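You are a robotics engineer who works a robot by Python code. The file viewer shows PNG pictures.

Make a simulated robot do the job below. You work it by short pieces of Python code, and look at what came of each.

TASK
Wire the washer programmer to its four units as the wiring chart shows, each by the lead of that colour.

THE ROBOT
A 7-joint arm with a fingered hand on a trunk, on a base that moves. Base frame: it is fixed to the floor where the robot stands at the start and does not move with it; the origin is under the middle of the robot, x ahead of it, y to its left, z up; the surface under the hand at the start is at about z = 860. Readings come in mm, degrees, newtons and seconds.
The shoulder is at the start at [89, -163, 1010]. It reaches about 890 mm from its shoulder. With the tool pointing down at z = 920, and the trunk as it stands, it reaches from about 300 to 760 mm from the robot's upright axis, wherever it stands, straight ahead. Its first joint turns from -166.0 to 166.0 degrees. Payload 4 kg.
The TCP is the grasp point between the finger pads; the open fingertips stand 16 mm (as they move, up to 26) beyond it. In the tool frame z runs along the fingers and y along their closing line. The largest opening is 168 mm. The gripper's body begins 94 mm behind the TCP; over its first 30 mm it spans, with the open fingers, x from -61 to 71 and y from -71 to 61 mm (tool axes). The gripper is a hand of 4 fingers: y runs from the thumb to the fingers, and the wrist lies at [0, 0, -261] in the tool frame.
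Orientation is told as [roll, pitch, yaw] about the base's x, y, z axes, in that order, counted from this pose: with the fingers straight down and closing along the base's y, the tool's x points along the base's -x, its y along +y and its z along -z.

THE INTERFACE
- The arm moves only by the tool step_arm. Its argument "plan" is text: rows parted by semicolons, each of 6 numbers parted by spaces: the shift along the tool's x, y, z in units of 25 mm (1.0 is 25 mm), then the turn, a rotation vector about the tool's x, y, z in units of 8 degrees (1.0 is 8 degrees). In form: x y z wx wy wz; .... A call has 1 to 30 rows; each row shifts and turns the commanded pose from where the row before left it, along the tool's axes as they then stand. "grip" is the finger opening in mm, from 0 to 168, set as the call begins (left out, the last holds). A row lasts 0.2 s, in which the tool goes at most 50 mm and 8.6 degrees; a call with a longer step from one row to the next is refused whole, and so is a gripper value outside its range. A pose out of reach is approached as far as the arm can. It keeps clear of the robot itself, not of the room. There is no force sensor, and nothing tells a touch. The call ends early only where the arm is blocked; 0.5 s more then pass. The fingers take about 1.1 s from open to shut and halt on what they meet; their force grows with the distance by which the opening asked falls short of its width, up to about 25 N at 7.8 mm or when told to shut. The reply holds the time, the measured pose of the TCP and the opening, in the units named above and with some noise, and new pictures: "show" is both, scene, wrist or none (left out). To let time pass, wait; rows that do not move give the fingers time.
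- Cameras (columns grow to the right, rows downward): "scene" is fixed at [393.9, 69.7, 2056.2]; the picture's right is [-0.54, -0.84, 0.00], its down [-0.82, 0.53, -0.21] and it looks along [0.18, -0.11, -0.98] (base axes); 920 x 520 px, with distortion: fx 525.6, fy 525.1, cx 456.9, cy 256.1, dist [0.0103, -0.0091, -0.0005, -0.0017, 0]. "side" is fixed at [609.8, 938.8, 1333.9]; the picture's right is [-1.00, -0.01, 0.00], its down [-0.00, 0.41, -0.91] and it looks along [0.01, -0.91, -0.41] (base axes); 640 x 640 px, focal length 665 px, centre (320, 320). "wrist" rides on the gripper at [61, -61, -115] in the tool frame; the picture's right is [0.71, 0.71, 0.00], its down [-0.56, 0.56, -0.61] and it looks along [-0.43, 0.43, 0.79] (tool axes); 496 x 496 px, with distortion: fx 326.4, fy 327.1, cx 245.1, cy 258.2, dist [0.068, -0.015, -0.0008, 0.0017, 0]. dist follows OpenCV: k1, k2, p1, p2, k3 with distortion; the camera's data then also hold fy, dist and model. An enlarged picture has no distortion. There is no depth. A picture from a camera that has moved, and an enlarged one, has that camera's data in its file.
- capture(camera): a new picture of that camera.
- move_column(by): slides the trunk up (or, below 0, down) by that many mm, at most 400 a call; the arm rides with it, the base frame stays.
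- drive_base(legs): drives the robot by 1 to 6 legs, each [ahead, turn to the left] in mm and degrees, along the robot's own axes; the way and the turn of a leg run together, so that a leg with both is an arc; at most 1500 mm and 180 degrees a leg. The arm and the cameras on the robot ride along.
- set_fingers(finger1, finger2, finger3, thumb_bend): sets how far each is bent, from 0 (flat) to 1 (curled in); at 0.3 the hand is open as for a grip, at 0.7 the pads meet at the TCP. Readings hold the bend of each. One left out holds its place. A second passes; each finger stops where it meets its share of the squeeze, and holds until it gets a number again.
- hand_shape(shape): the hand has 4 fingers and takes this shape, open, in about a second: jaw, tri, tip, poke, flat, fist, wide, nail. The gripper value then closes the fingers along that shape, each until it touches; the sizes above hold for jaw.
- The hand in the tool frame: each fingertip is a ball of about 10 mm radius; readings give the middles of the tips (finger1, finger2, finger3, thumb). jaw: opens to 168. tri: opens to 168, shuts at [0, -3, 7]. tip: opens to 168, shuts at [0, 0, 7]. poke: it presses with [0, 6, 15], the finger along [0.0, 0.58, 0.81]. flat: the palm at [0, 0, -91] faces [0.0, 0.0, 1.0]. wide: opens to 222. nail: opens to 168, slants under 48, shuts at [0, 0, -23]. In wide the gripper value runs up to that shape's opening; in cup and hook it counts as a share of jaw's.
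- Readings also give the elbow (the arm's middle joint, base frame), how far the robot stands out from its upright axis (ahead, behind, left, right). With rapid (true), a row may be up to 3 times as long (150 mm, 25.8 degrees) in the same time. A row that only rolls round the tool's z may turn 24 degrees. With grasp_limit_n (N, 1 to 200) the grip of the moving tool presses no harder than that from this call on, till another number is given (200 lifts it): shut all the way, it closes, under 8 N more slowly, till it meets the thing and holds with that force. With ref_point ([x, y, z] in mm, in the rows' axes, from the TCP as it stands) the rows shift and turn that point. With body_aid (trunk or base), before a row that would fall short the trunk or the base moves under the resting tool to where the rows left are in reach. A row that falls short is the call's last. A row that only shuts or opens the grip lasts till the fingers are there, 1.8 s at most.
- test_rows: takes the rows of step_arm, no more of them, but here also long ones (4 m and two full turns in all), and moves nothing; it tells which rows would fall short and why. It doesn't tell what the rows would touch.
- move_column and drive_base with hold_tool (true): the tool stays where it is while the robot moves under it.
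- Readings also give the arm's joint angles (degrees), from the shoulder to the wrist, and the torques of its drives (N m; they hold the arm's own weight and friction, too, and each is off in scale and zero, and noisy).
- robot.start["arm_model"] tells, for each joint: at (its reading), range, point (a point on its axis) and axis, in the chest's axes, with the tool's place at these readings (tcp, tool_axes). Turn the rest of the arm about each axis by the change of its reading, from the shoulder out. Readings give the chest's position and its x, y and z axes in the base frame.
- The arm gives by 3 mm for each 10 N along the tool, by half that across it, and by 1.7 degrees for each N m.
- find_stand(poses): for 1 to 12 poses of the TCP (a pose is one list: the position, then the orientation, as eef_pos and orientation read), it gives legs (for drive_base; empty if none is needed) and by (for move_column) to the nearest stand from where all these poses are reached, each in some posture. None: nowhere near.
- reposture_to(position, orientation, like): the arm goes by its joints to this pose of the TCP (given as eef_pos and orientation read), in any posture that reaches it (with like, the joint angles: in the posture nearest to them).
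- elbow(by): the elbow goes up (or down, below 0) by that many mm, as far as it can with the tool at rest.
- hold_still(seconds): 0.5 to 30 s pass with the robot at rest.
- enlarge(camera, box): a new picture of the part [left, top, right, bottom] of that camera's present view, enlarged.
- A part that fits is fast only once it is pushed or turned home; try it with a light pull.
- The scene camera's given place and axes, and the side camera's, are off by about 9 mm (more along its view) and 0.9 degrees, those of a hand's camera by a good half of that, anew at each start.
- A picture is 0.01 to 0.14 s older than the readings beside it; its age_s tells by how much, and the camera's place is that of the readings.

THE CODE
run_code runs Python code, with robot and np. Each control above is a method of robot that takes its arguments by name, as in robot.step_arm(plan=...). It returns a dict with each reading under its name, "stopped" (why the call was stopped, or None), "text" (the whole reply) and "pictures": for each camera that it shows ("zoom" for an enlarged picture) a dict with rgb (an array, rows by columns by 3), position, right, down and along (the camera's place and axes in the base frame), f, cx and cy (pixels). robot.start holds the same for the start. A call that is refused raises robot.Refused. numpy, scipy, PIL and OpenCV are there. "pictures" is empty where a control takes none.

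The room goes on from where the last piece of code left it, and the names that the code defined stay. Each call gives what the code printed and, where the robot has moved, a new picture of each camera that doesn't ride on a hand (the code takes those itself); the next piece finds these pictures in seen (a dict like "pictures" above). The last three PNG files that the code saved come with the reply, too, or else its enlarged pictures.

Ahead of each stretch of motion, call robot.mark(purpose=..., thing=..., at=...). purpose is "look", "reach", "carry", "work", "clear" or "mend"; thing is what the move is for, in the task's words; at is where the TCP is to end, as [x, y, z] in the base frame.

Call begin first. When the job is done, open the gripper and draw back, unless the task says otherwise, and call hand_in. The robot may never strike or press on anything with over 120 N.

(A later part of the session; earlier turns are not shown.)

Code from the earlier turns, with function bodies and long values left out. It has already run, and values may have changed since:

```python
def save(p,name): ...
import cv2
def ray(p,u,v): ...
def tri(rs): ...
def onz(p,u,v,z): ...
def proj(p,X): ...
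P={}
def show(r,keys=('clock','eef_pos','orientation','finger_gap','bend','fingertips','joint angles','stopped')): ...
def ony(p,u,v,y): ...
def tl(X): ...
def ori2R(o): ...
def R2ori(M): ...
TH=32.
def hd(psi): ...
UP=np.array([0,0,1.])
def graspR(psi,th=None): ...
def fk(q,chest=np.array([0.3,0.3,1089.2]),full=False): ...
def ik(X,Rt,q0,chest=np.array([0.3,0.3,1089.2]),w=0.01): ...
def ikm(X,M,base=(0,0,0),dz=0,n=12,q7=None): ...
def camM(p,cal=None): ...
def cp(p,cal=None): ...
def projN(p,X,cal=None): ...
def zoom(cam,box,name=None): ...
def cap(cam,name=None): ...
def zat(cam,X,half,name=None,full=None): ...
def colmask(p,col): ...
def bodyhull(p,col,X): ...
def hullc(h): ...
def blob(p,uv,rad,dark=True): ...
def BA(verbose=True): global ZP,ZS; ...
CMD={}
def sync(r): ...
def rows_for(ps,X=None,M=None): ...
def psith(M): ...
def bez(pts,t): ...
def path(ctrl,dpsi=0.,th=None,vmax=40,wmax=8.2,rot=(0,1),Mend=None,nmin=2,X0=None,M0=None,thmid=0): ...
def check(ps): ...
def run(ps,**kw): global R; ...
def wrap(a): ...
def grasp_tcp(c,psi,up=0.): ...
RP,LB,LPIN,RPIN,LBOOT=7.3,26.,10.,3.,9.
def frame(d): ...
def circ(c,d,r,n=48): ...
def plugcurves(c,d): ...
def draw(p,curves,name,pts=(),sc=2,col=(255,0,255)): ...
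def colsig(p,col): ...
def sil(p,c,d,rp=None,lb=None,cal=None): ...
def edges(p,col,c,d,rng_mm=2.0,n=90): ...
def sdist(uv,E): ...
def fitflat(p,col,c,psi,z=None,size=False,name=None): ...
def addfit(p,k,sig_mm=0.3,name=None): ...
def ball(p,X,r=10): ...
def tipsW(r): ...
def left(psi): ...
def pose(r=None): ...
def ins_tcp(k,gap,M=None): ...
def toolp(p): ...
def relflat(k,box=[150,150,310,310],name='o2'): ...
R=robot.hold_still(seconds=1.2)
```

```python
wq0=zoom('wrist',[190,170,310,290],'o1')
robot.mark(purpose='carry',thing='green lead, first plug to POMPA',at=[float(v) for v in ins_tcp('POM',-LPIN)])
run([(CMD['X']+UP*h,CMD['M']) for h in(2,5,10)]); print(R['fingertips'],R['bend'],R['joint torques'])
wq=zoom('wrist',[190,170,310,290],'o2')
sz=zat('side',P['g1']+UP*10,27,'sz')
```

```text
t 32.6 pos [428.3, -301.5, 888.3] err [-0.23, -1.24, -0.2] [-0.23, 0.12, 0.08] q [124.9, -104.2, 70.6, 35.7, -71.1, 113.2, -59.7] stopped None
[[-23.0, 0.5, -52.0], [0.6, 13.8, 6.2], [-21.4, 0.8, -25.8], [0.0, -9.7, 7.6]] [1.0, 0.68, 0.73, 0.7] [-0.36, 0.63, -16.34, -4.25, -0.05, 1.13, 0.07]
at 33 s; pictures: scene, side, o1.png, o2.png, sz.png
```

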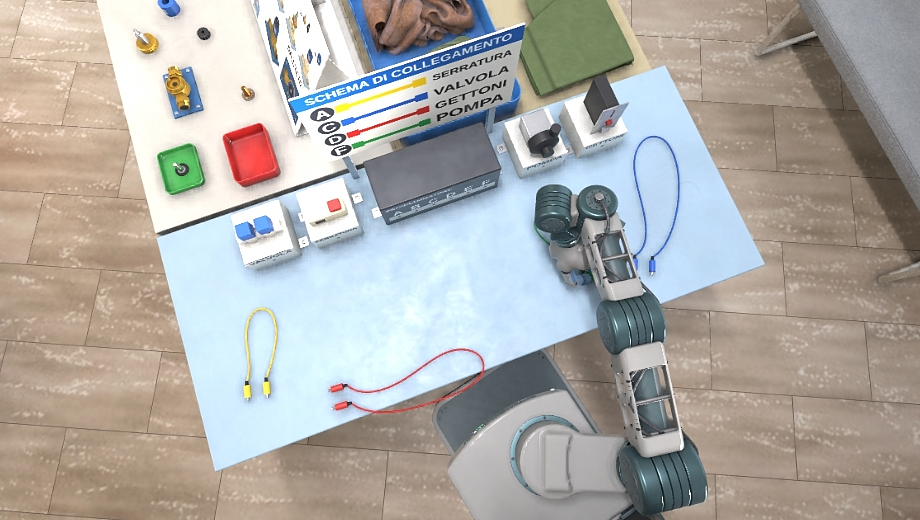

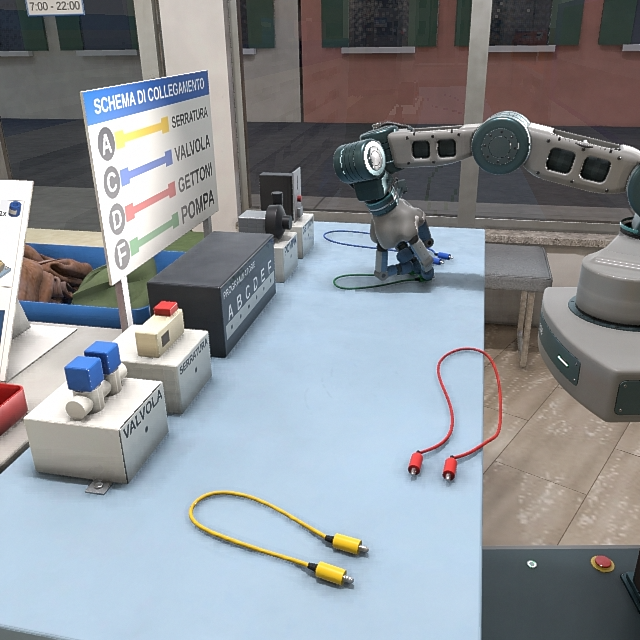

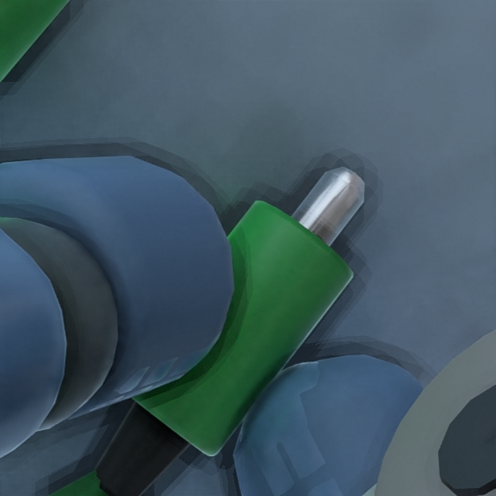

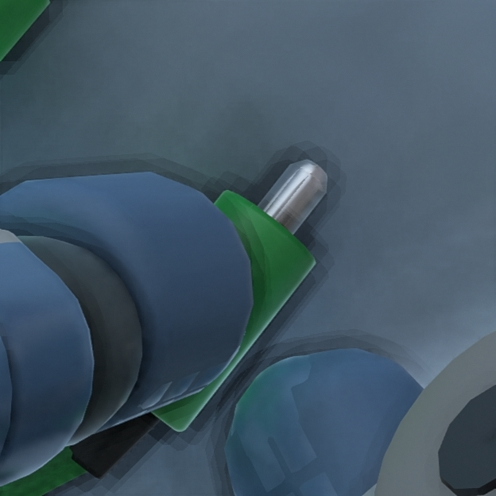

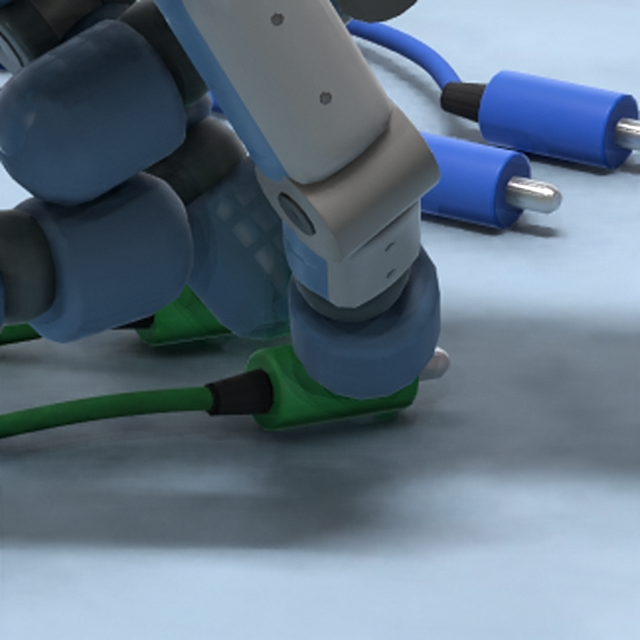

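```python
robot.mark(purpose='mend',thing='green lead, first plug (change to the nail pinch)',at=[428.,-300.,975.])
run(path([CMD['X']+UP*88]),grasp_limit_n=200)
R=robot.hand_shape(shape='nail'); show(R)
X,M=pose(); sz=zat('side',X+UP*30,90,'sz')
R=robot.step_arm(plan='0 0 0 0 0 0',grip=30); show(R)
sz=zat('side',X+UP*10,35,'sz2')
wq=zoom('wrist',[100,150,350,400],'o2')
```

```text
t 33.8 pos [427.4, -299.7, 977.0] err [-1.13, 0.56, 0.5] [-0.19, 0.02, -0.02] q [119.2, -99.6, 53.4, 49.0, -61.8, 114.4, -68.8] stopped None
clock 34.7
eef_pos [428.5, -300.0, 976.4]
orientation [-0.2, 32.2, 23.3]
finger_gap 166.8
bend [0.1, 0.31, 0.11, 0.3]
fingertips [[118.1, 0.1, -8.6], [-0.4, 91.6, 6.6], [-117.2, -0.2, -7.8], [-0.2, -92.3, 6.7]]
joint angles [119.1, -99.5, 53.5, 49.0, -61.7, 114.5, -68.8]
stopped None
clock 37.5
eef_pos [428.5, -300.0, 976.4]
orientation [-0.2, 32.2, 23.3]
finger_gap 28.9
bend [0.08, 0.73, 0.07, 0.47]
fingertips [[120.5, -0.2, -9.9], [0.5, 21.8, -27.5], [-121.8, 0.4, -10.0], [0.2, -22.3, -25.2]]
joint angles [119.2, -99.5, 53.5, 49.0, -61.8, 114.5, -68.8]
stopped None
at 38 s; pictures: scene, side, sz.png, sz2.png, o2.png
```

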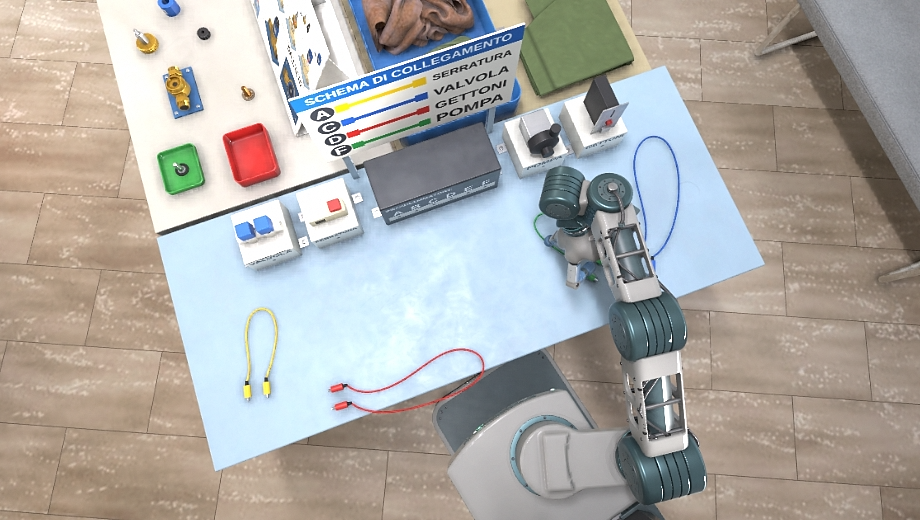

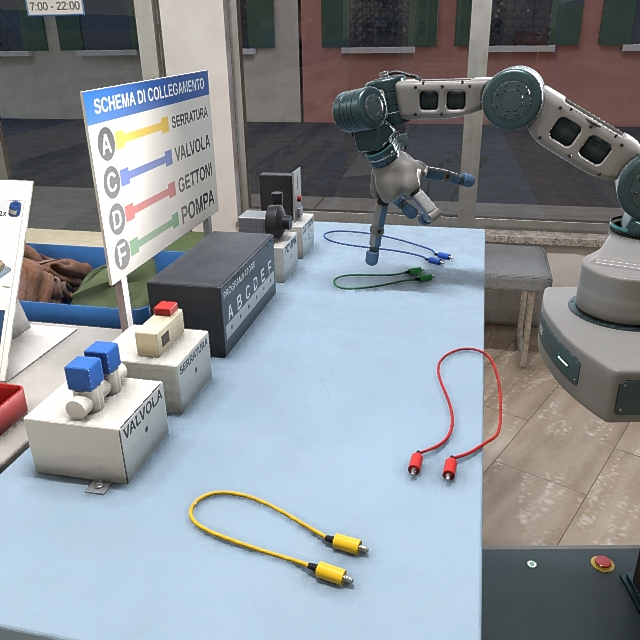

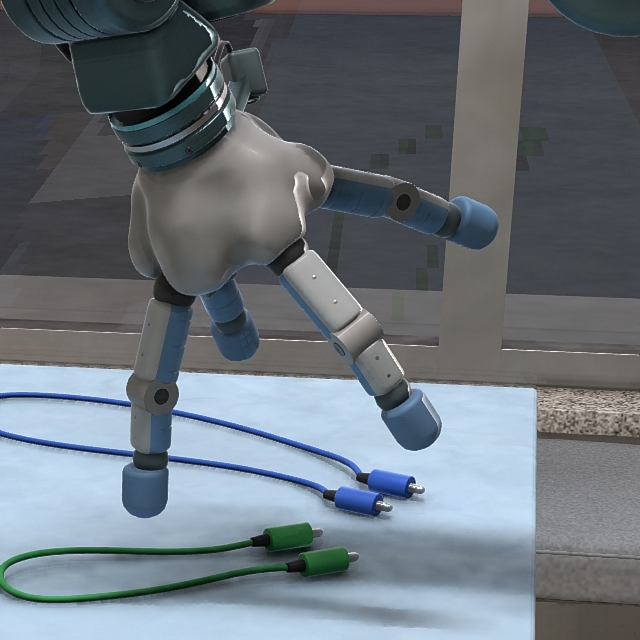

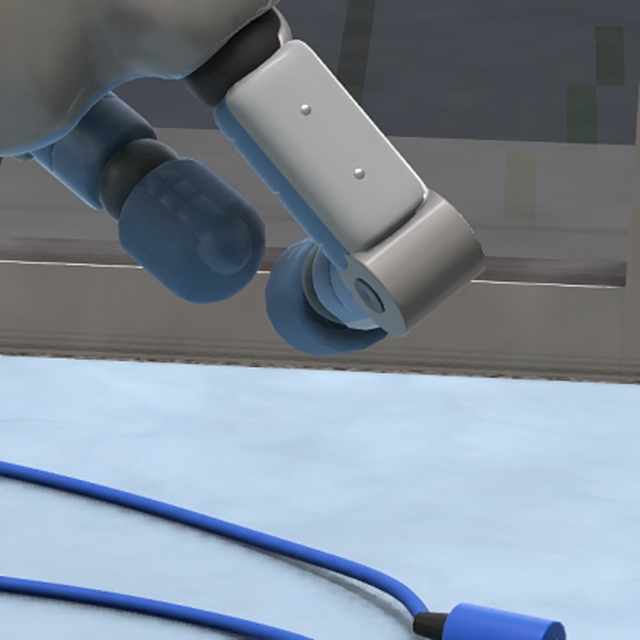

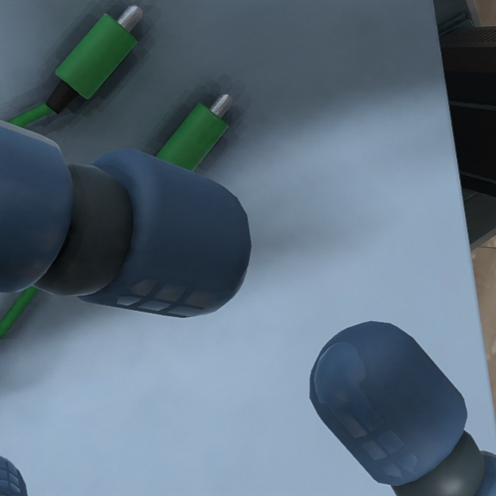

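```python
R=robot.hand_shape(shape='poke'); print(R['clock'],R['fingertips'],R['bend'])
R=robot.set_fingers(finger2=0.6,thumb_bend=0.6); print(R['clock'],R['fingertips'],R['bend'])
X,M=pose(); sz=zat('side',X+UP*15,45,'sz')
R=robot.set_fingers(finger1=1.0); print(R['clock'],R['fingertips'],R['bend'])
sz=zat('side',X+UP*15,45,'sz2')
```

```text
39.1 [[19.8, 0.0, -23.9], [-0.5, 20.0, -23.7], [-19.6, 0.3, -20.7], [-0.3, 4.0, 5.6]] [0.73, 0.73, 0.72, 0.7]
40.5 [[20.8, 0.4, -26.0], [0.0, 9.5, -15.9], [-20.4, 0.8, -25.2], [0.2, -29.2, 7.8]] [0.73, 0.76, 0.73, 0.6]
41.8 [[2.5, 0.2, -27.1], [-0.3, 21.4, -1.2], [-20.4, 0.8, -25.2], [-0.1, -31.1, 6.8]] [0.82, 0.67, 0.73, 0.6]
at 42 s; pictures: scene, side, sz.png, sz2.png
```

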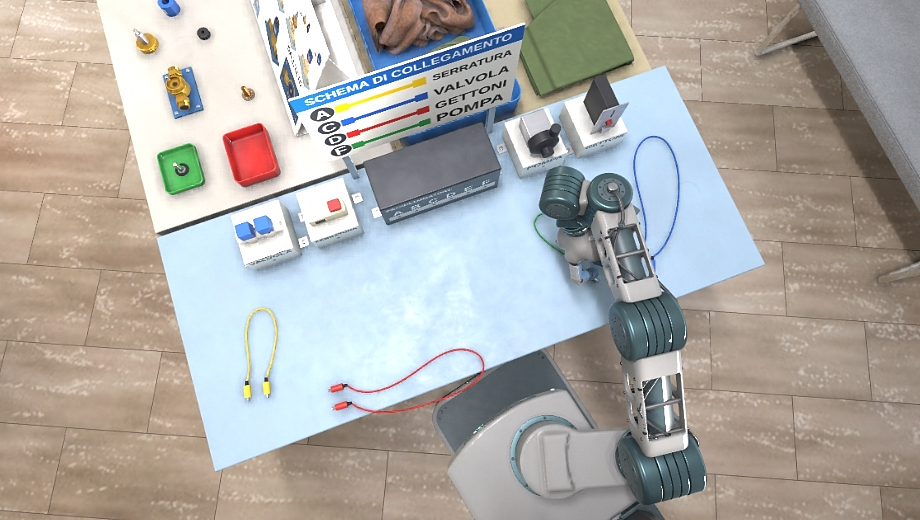

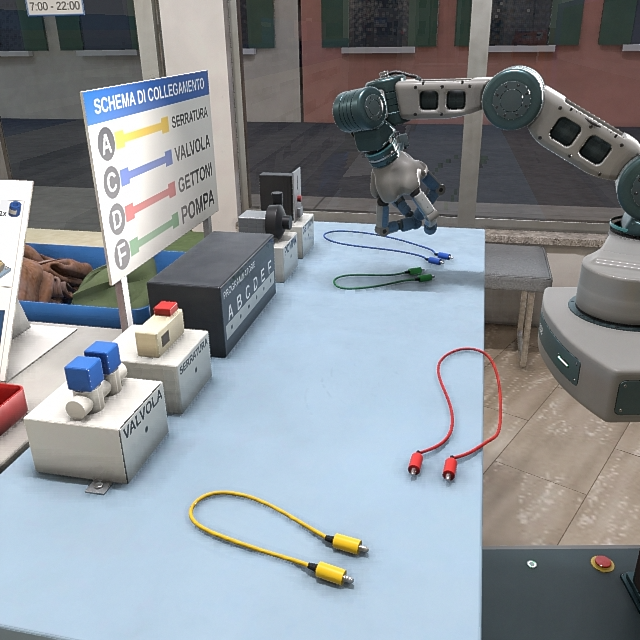

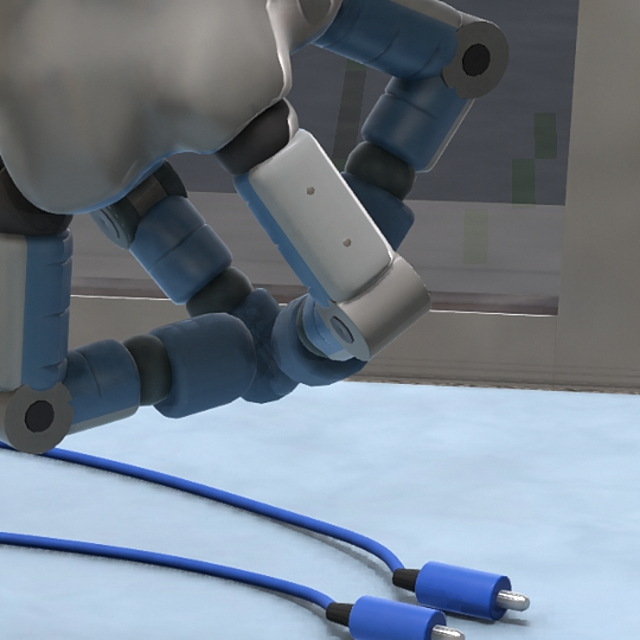

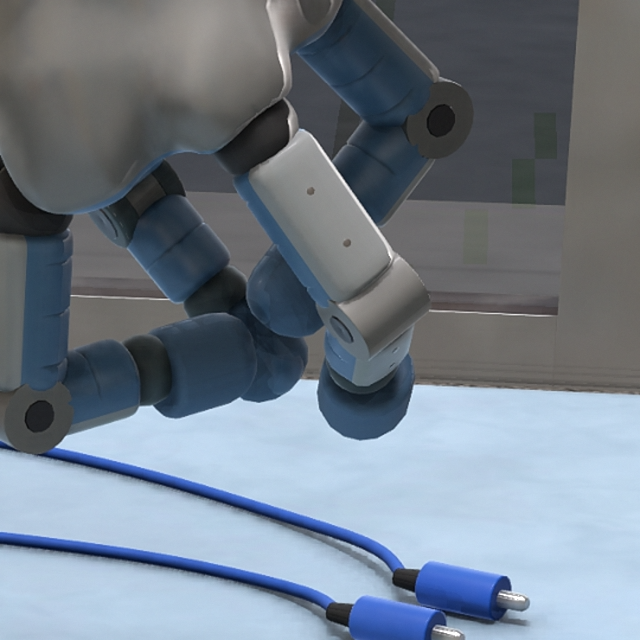

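```python
Xlow=np.array([428.53,-300.26,878.5])
run(path([Xlow+UP*22],vmax=15)); print(R['fingertips'],R['bend'])
R=robot.set_fingers(finger2=0.66,thumb_bend=0.66); print(R['clock'],R['fingertips'],R['bend'])
P['g1']=np.array([422.,-303.5,ZP])
a,d=relflat('g1',[140,140,300,300])
```

```text
t 43.7 pos [426.3, -298.6, 899.1] err [-2.23, 1.66, -1.4] [-0.23, 0.12, -0.02] q [125.2, -104.6, 69.5, 36.5, -70.3, 113.2, -60.5] stopped None
[[-22.9, -0.3, -52.0], [-0.6, 30.3, 7.2], [-20.4, 0.8, -25.2], [-0.1, -31.1, 6.8]] [1.0, 0.6, 0.72, 0.6]
44.6 [[-22.9, -0.3, -52.0], [-0.2, 17.9, 6.8], [-20.4, 0.8, -25.2], [0.2, -17.7, 7.0]] [1.0, 0.66, 0.72, 0.66]
g1 [ 422.43 -302.81  868.95] -158.3 (53, 0.061520499129656014) pinch rel: along -3.5 left -0.7 up 26.2 psi tool -156.6 tcp [ 428.84 -299.34  901.06]
at 45 s; pictures: scene, side, o2.png
```

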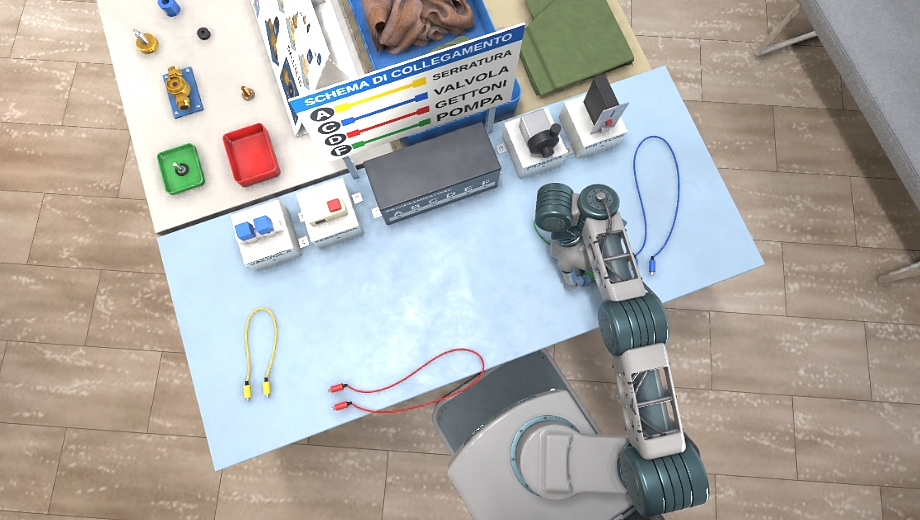

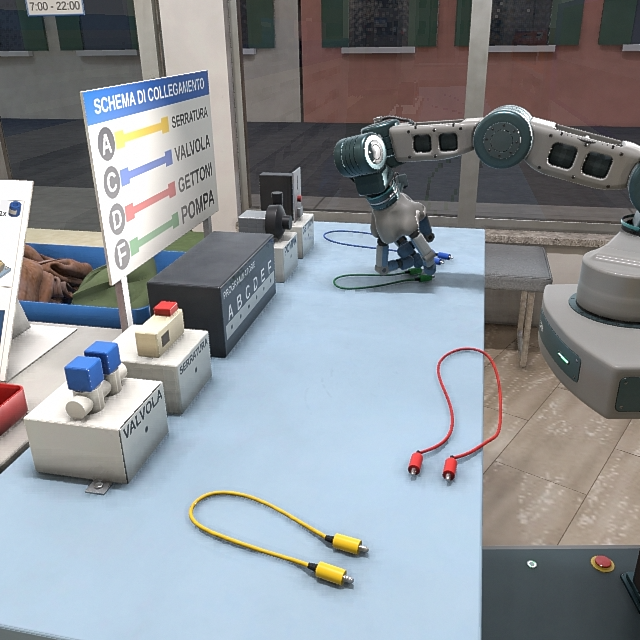

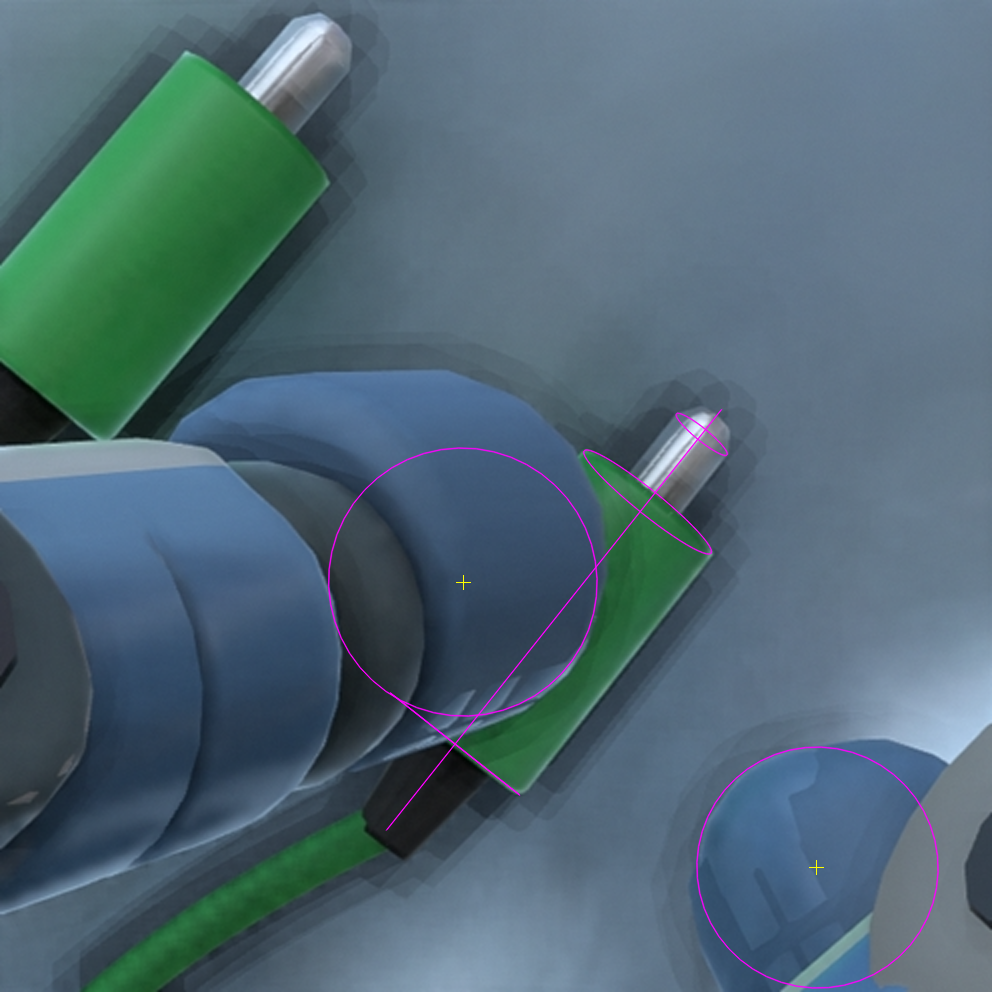

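```python
psi=-157.8; Mn=graspR(psi); Xg=CMD['X']+left(psi)*0.5-hd(psi)*0.3; Xg[2]=877.3
run([(Xg+UP*11,Mn),(Xg+UP*3,Mn),(Xg,Mn)],grasp_limit_n=6); print(R['fingertips'],R['joint torques'])
a,d=relflat('g1',name=None); o0=zoom('wrist',[190,170,310,290],'o1')
R=robot.set_fingers(finger2=0.7,thumb_bend=0.7); print(R['clock'],R['fingertips'],R['bend'],R['joint torques'])
o1=zoom('wrist',[190,170,310,290],'o2')
R=robot.hold_still(seconds=0.7); print(R['clock'],R['fingertips'],R['bend'],R['joint torques'])
o2=zoom('wrist',[190,170,310,290],'o3')
```

```text
t 45.5 pos [429.0, -299.8, 877.9] err [0.0, 0.81, 0.6] [-0.23, 0.12, -0.09] q [124.4, -103.6, 73.4, 33.8, -71.4, 112.6, -58.2] stopped None
[[-22.9, -0.3, -52.0], [-0.2, 17.9, 6.8], [-20.4, 0.8, -25.2], [0.2, -17.7, 7.0]] [-0.52, 0.72, -15.6, -4.25, -0.28, 0.71, 0.09]
g1 [ 421.43 -304.79  868.95] -158.2 (81, 0.0885100408979455) pinch rel: along -4.6 left -0.6 up 3.9 psi tool -158.0 tcp [ 428.95 -301.11  878.78]
46.4 [[-22.9, -0.3, -52.0], [0.0, 15.6, 6.9], [-20.4, 0.8, -25.2], [0.2, -14.2, 7.1]] [1.0, 0.67, 0.72, 0.68] [-0.19, 0.33, -15.83, -4.01, -0.12, 0.63, 0.06]
47.1 [[-22.9, -0.3, -52.0], [0.0, 15.6, 6.9], [-20.4, 0.8, -25.2], [0.2, -14.2, 7.1]] [1.0, 0.67, 0.72, 0.68] [-0.12, 0.43, -15.51, -3.89, -0.22, 0.69, 0.09]
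at 47 s; pictures: scene, side, o1.png, o2.png, o3.png
```

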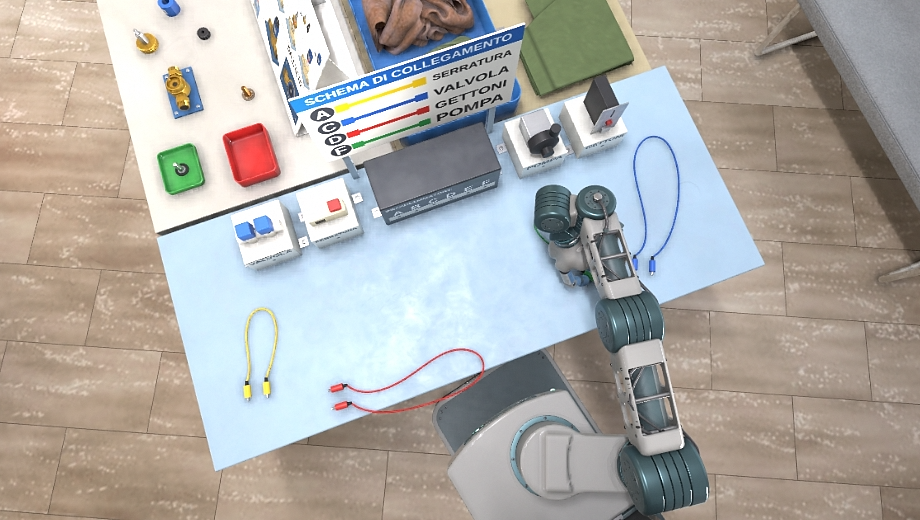

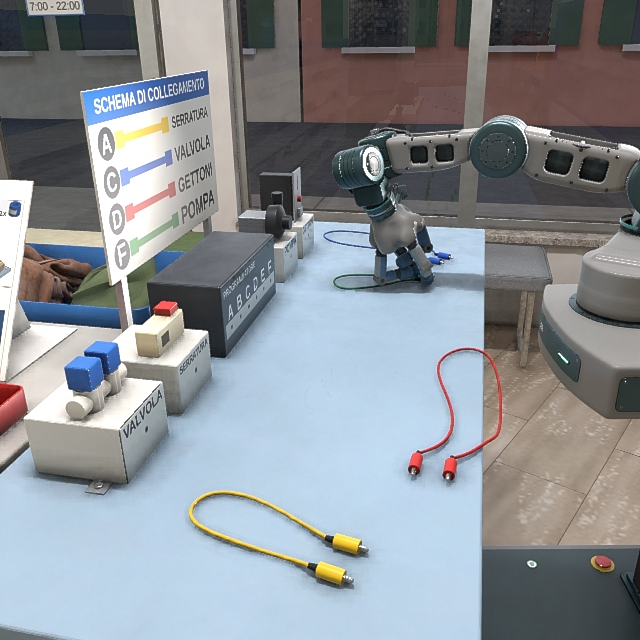

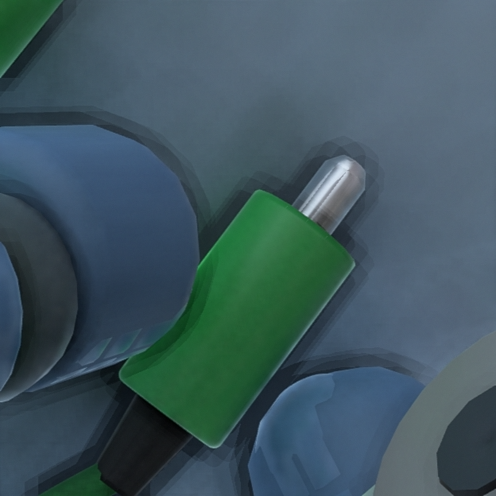

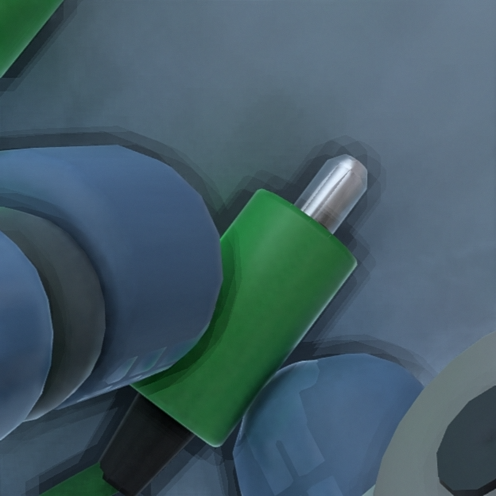

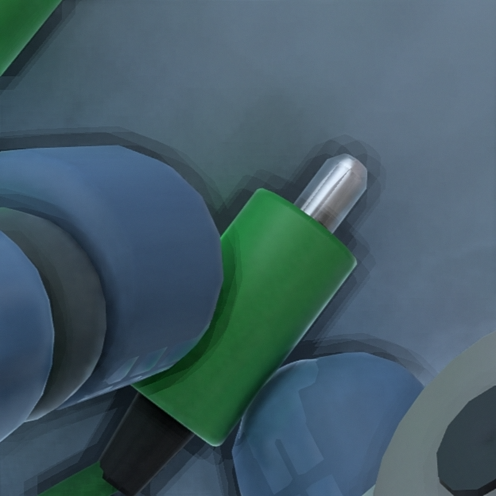

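```python
run([(CMD['X']+UP*1.2,CMD['M'])]); print(R['fingertips'],R['joint torques'])
R=robot.set_fingers(finger2=0.7,thumb_bend=0.7); print(R['clock'],R['fingertips'],R['bend'],R['joint torques'])
o1=zoom('wrist',[190,170,310,290],'o1')
robot.mark(purpose='carry',thing='green lead, first plug to POMPA',at=[float(v) for v in ins_tcp('POM',-LPIN)])
run([(CMD['X']+UP*8,CMD['M'])]); print(R['fingertips'],R['bend'],R['joint torques'])
o2=zoom('wrist',[190,170,310,290],'o2')
sz=zat('side',P['g1']+UP*10,27,'sz')
```

```text
t 47.8 pos [429.4, -299.6, 879.5] err [0.4, 1.01, 1.0] [-0.35, 0.18, 0.06] q [124.4, -103.6, 73.1, 34.0, -71.3, 112.6, -58.2] stopped None
[[-22.9, -0.3, -52.0], [0.4, 14.9, 8.3], [-20.4, 0.8, -25.2], [0.8, -14.6, 7.9]] [0.26, 0.15, -16.42, -4.26, -0.15, 1.17, 0.07]
48.8 [[-22.9, -0.3, -52.0], [-0.8, 15.5, 9.3], [-20.4, 0.8, -25.2], [-0.3, -10.8, 8.1]] [1.0, 0.66, 0.72, 0.7] [-0.3, 0.23, -15.63, -3.77, -0.1, 0.44, 0.06]
t 49.7 pos [428.3, -298.9, 887.0] err [-0.7, 1.71, 0.5] [-0.27, 0.21, 0.01] q [124.2, -103.4, 71.6, 35.2, -70.8, 112.7, -58.8] stopped None
[[-22.9, -0.3, -52.0], [0.0, 16.6, 8.3], [-20.4, 0.8, -25.2], [0.2, -9.8, 7.6]] [1.0, 0.66, 0.72, 0.7] [-0.44, 0.67, -16.8, -4.16, -0.06, 1.2, 0.06]
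at 50 s; pictures: scene, side, o1.png, o2.png, sz.png
```

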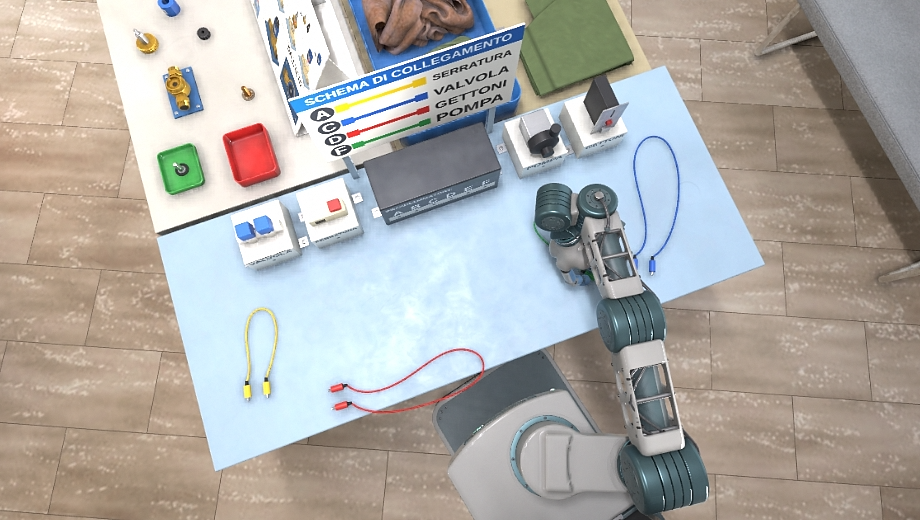

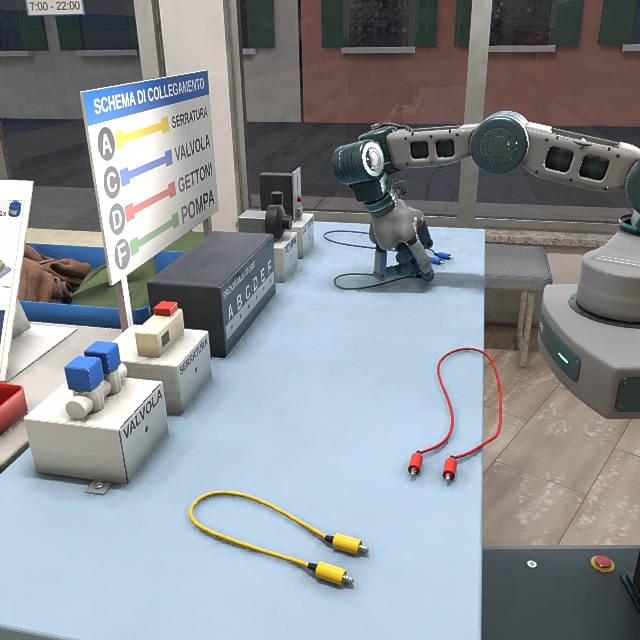

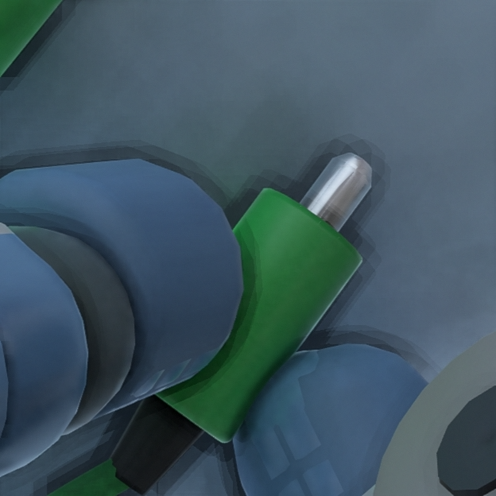

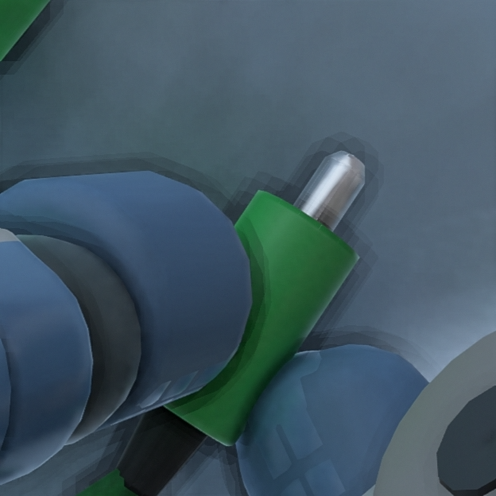

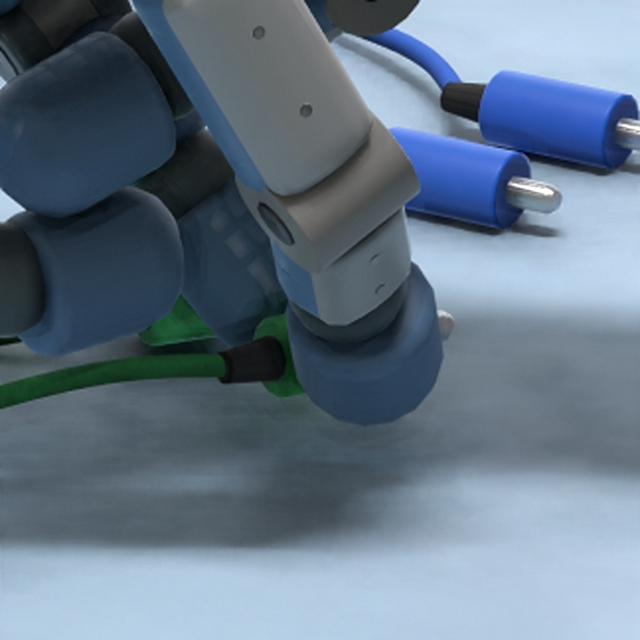

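```python
R=robot.hold_still(seconds=1.0); print(R['clock'],R['fingertips'],R['bend'],R['joint torques'])
o3=zoom('wrist',[190,170,310,290],'o3')
sz2=zat('side',P['g1']+UP*10,27,'sz2')
```

```text
50.7 [[-22.9, -0.3, -52.0], [0.0, 16.6, 8.3], [-20.4, 0.8, -25.2], [0.2, -9.8, 7.6]] [1.0, 0.66, 0.72, 0.7] [-0.03, 0.22, -16.66, -4.4, -0.16, 1.15, 0.08]
at 51 s; pictures: scene, side, o3.png, sz2.png
```

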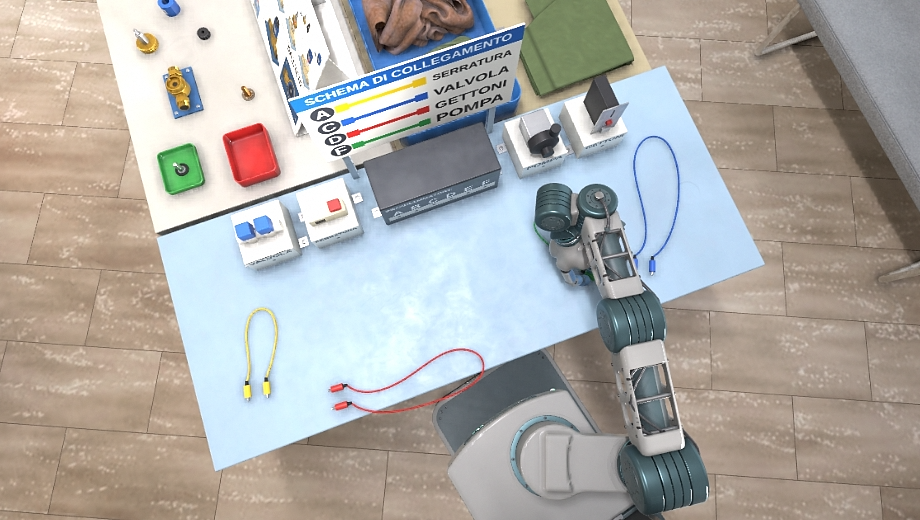

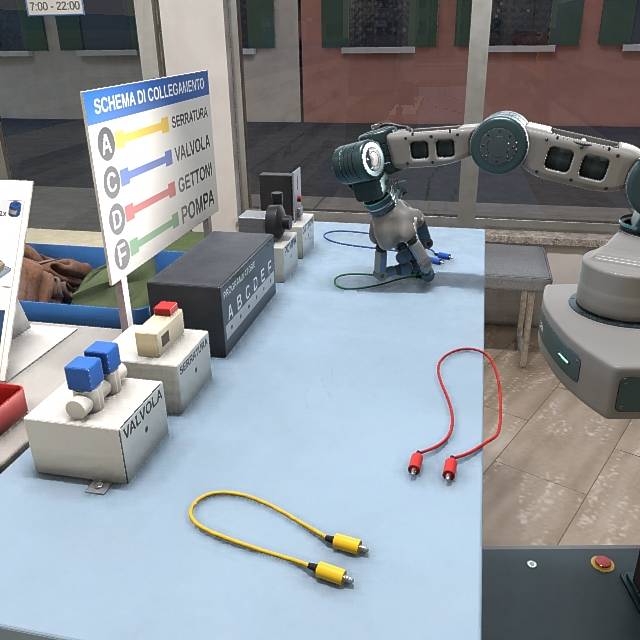

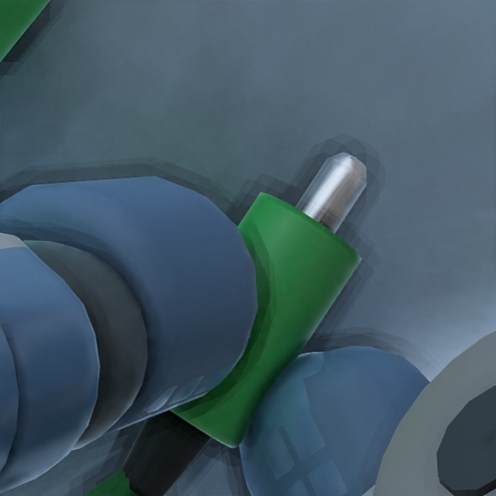

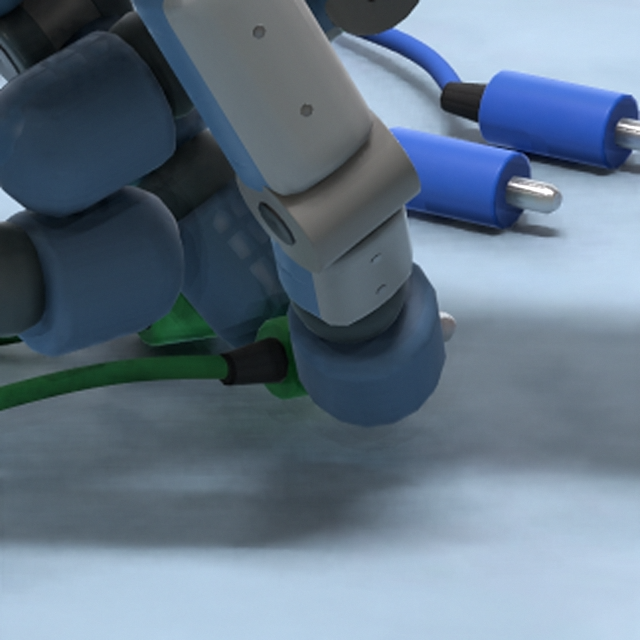

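```python
def shift(p,q,box):
    l,t,r_,b=box; A=p['rgb'].astype('float32')[t:b,l:r_]; m=25
    B=q['rgb'].astype('float32')[max(t-m,0):b+m,max(l-m,0):r_+m]
    res=cv2.matchTemplate(B,A,cv2.TM_SQDIFF); y,x=np.unravel_index(res.argmin(),res.shape)
    def sub(a,b,c): return 0.5*(a-c)/(a-2*b+c)
    try: dx=sub(*res[y,x-1:x+2]); dy=sub(*res[y-1:y+2,x])
    except Exception: dx=dy=0
    return np.array([x+dx-(l-max(l-m,0)),y+dy-(t-max(t-m,0))])
R=robot.hold_still(seconds=2.0); print(R['clock'],R['fingertips'],R['bend'])
o4=zoom('wrist',[190,170,310,290],'o3')
sz3=zat('side',P['g1']+UP*10,27,'sz2')
for A,B,C,D in[(o2,o3,sz,sz2),(o3,o4,sz2,sz3)]:
    print('wrist pin',shift(A,B,(270,140,385,270)),'thumb',shift(A,B,(100,160,235,260)),'f2',shift(A,B,(270,345,400,450)),'side boot',shift(C,D,(205,330,285,400)),'f2',shift(C,D,(300,330,430,435)))
```

```text
52.7 [[-22.9, -0.3, -52.0], [0.0, 16.6, 8.3], [-20.4, 0.8, -25.2], [0.2, -9.8, 7.6]] [1.0, 0.66, 0.72, 0.7]
wrist pin [1.81 1.78] thumb [5.2  5.13] f2 [1.78 1.63] side boot [2.42 1.62] f2 [1.96 0.96]
wrist pin [ 0.02 -0.  ] thumb [-0.13 -0.02] f2 [0.2  0.02] side boot [0.09 0.05] f2 [0.13 0.06]
at 53 s; pictures: scene, side, o3.png, sz2.png
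```

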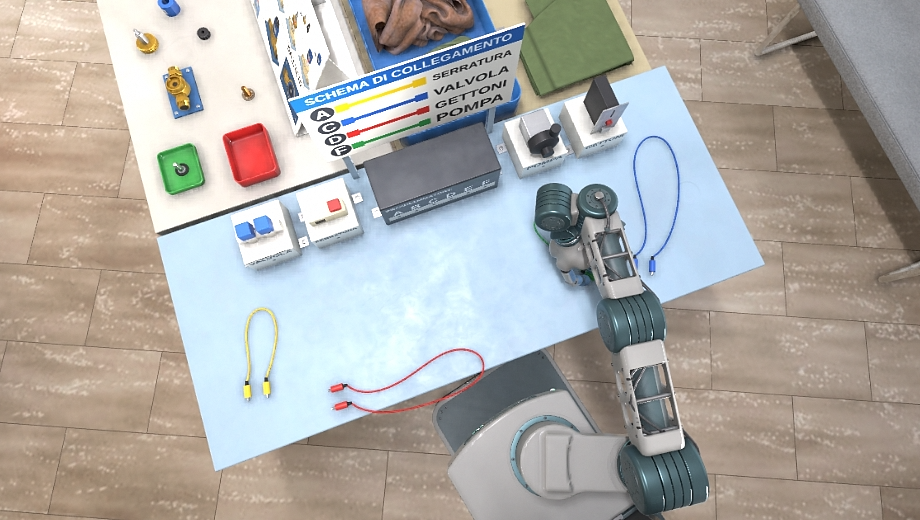

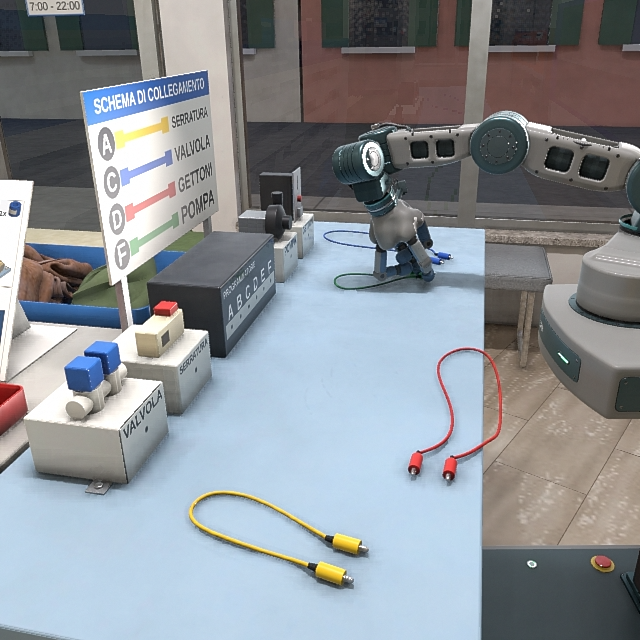

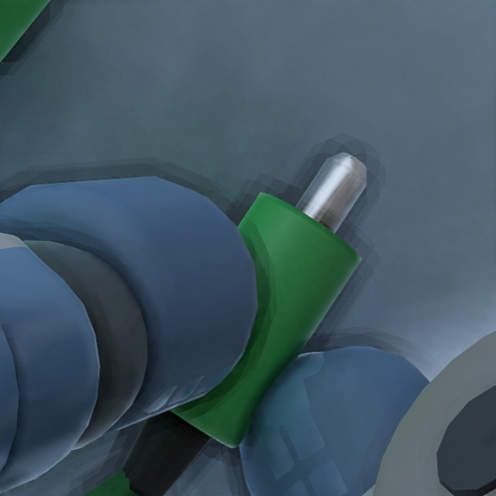

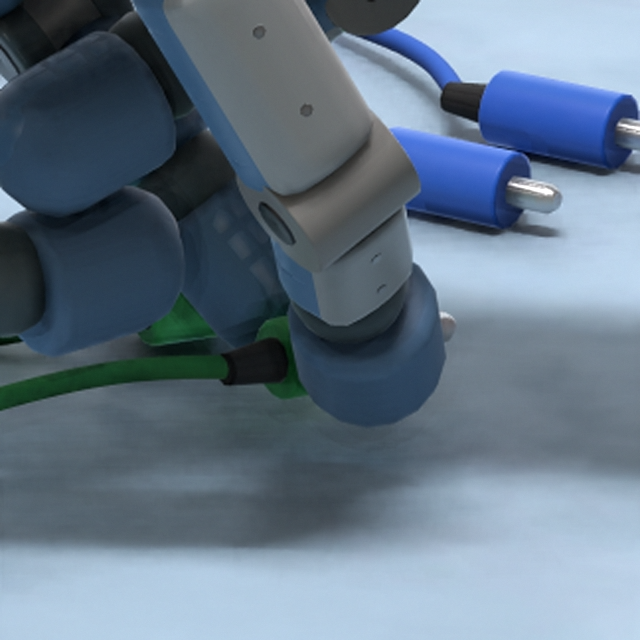

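```python
PSI=float(np.degrees(np.arctan2(*(P['VAL']-P['GET'])[[1,0]])))-90; print(PSI)
HC=np.array([0.5,2.5,14.])
Xe=ins_tcp('POM',20); p0=psith(CMD['M'])[0]; dpsi=(PSI-p0)%360-360
ps=path([CMD['X']+[0,0,45],CMD['X']+[30,50,55],Xe-hd(PSI)*110+[0,30,15],Xe-hd(PSI)*50,Xe],dpsi=dpsi,th=TH,rot=(0.04,0.9),wmax=8.2,vmax=25); print(len(ps),dpsi); t=check(ps); print(t)
if t.startswith('every row') and len(ps)<=30:
    run(ps); print(R['fingertips'],R['joint torques'])
    W4=cap('wrist','W4'); wq=zoom('wrist',[190,130,350,290],'o2'); sz=zat('side',P['POM']-hd(PSI)*30,30,'sz')
```

```text
-12.41431510537791
29 -214.6144873735708
every row is in reach
fingertips at the last pose, as now bent (base frame): [[591.0, -329.0, 944.0], [638.0, -356.0, 904.0], [607.0, -333.0, 922.0], [643.0, -330.0, 906.0]]
t 58.9 pos [638.0, -338.0, 911.6] err [0.19, 1.81, -0.53] [-0.06, 0.12, -0.24] q [40.2, 7.4, 13.0, 129.8, -17.7, 9.7, 62.4] stopped None
[[-22.9, -0.3, -52.0], [0.0, 16.6, 8.3], [-20.4, 0.8, -25.2], [0.5, -8.4, 6.7]] [-0.16, 0.14, -9.75, -4.26, -0.86, -1.06, 0.04]
at 59 s; pictures: scene, side, W4.png, o2.png, sz.png
```

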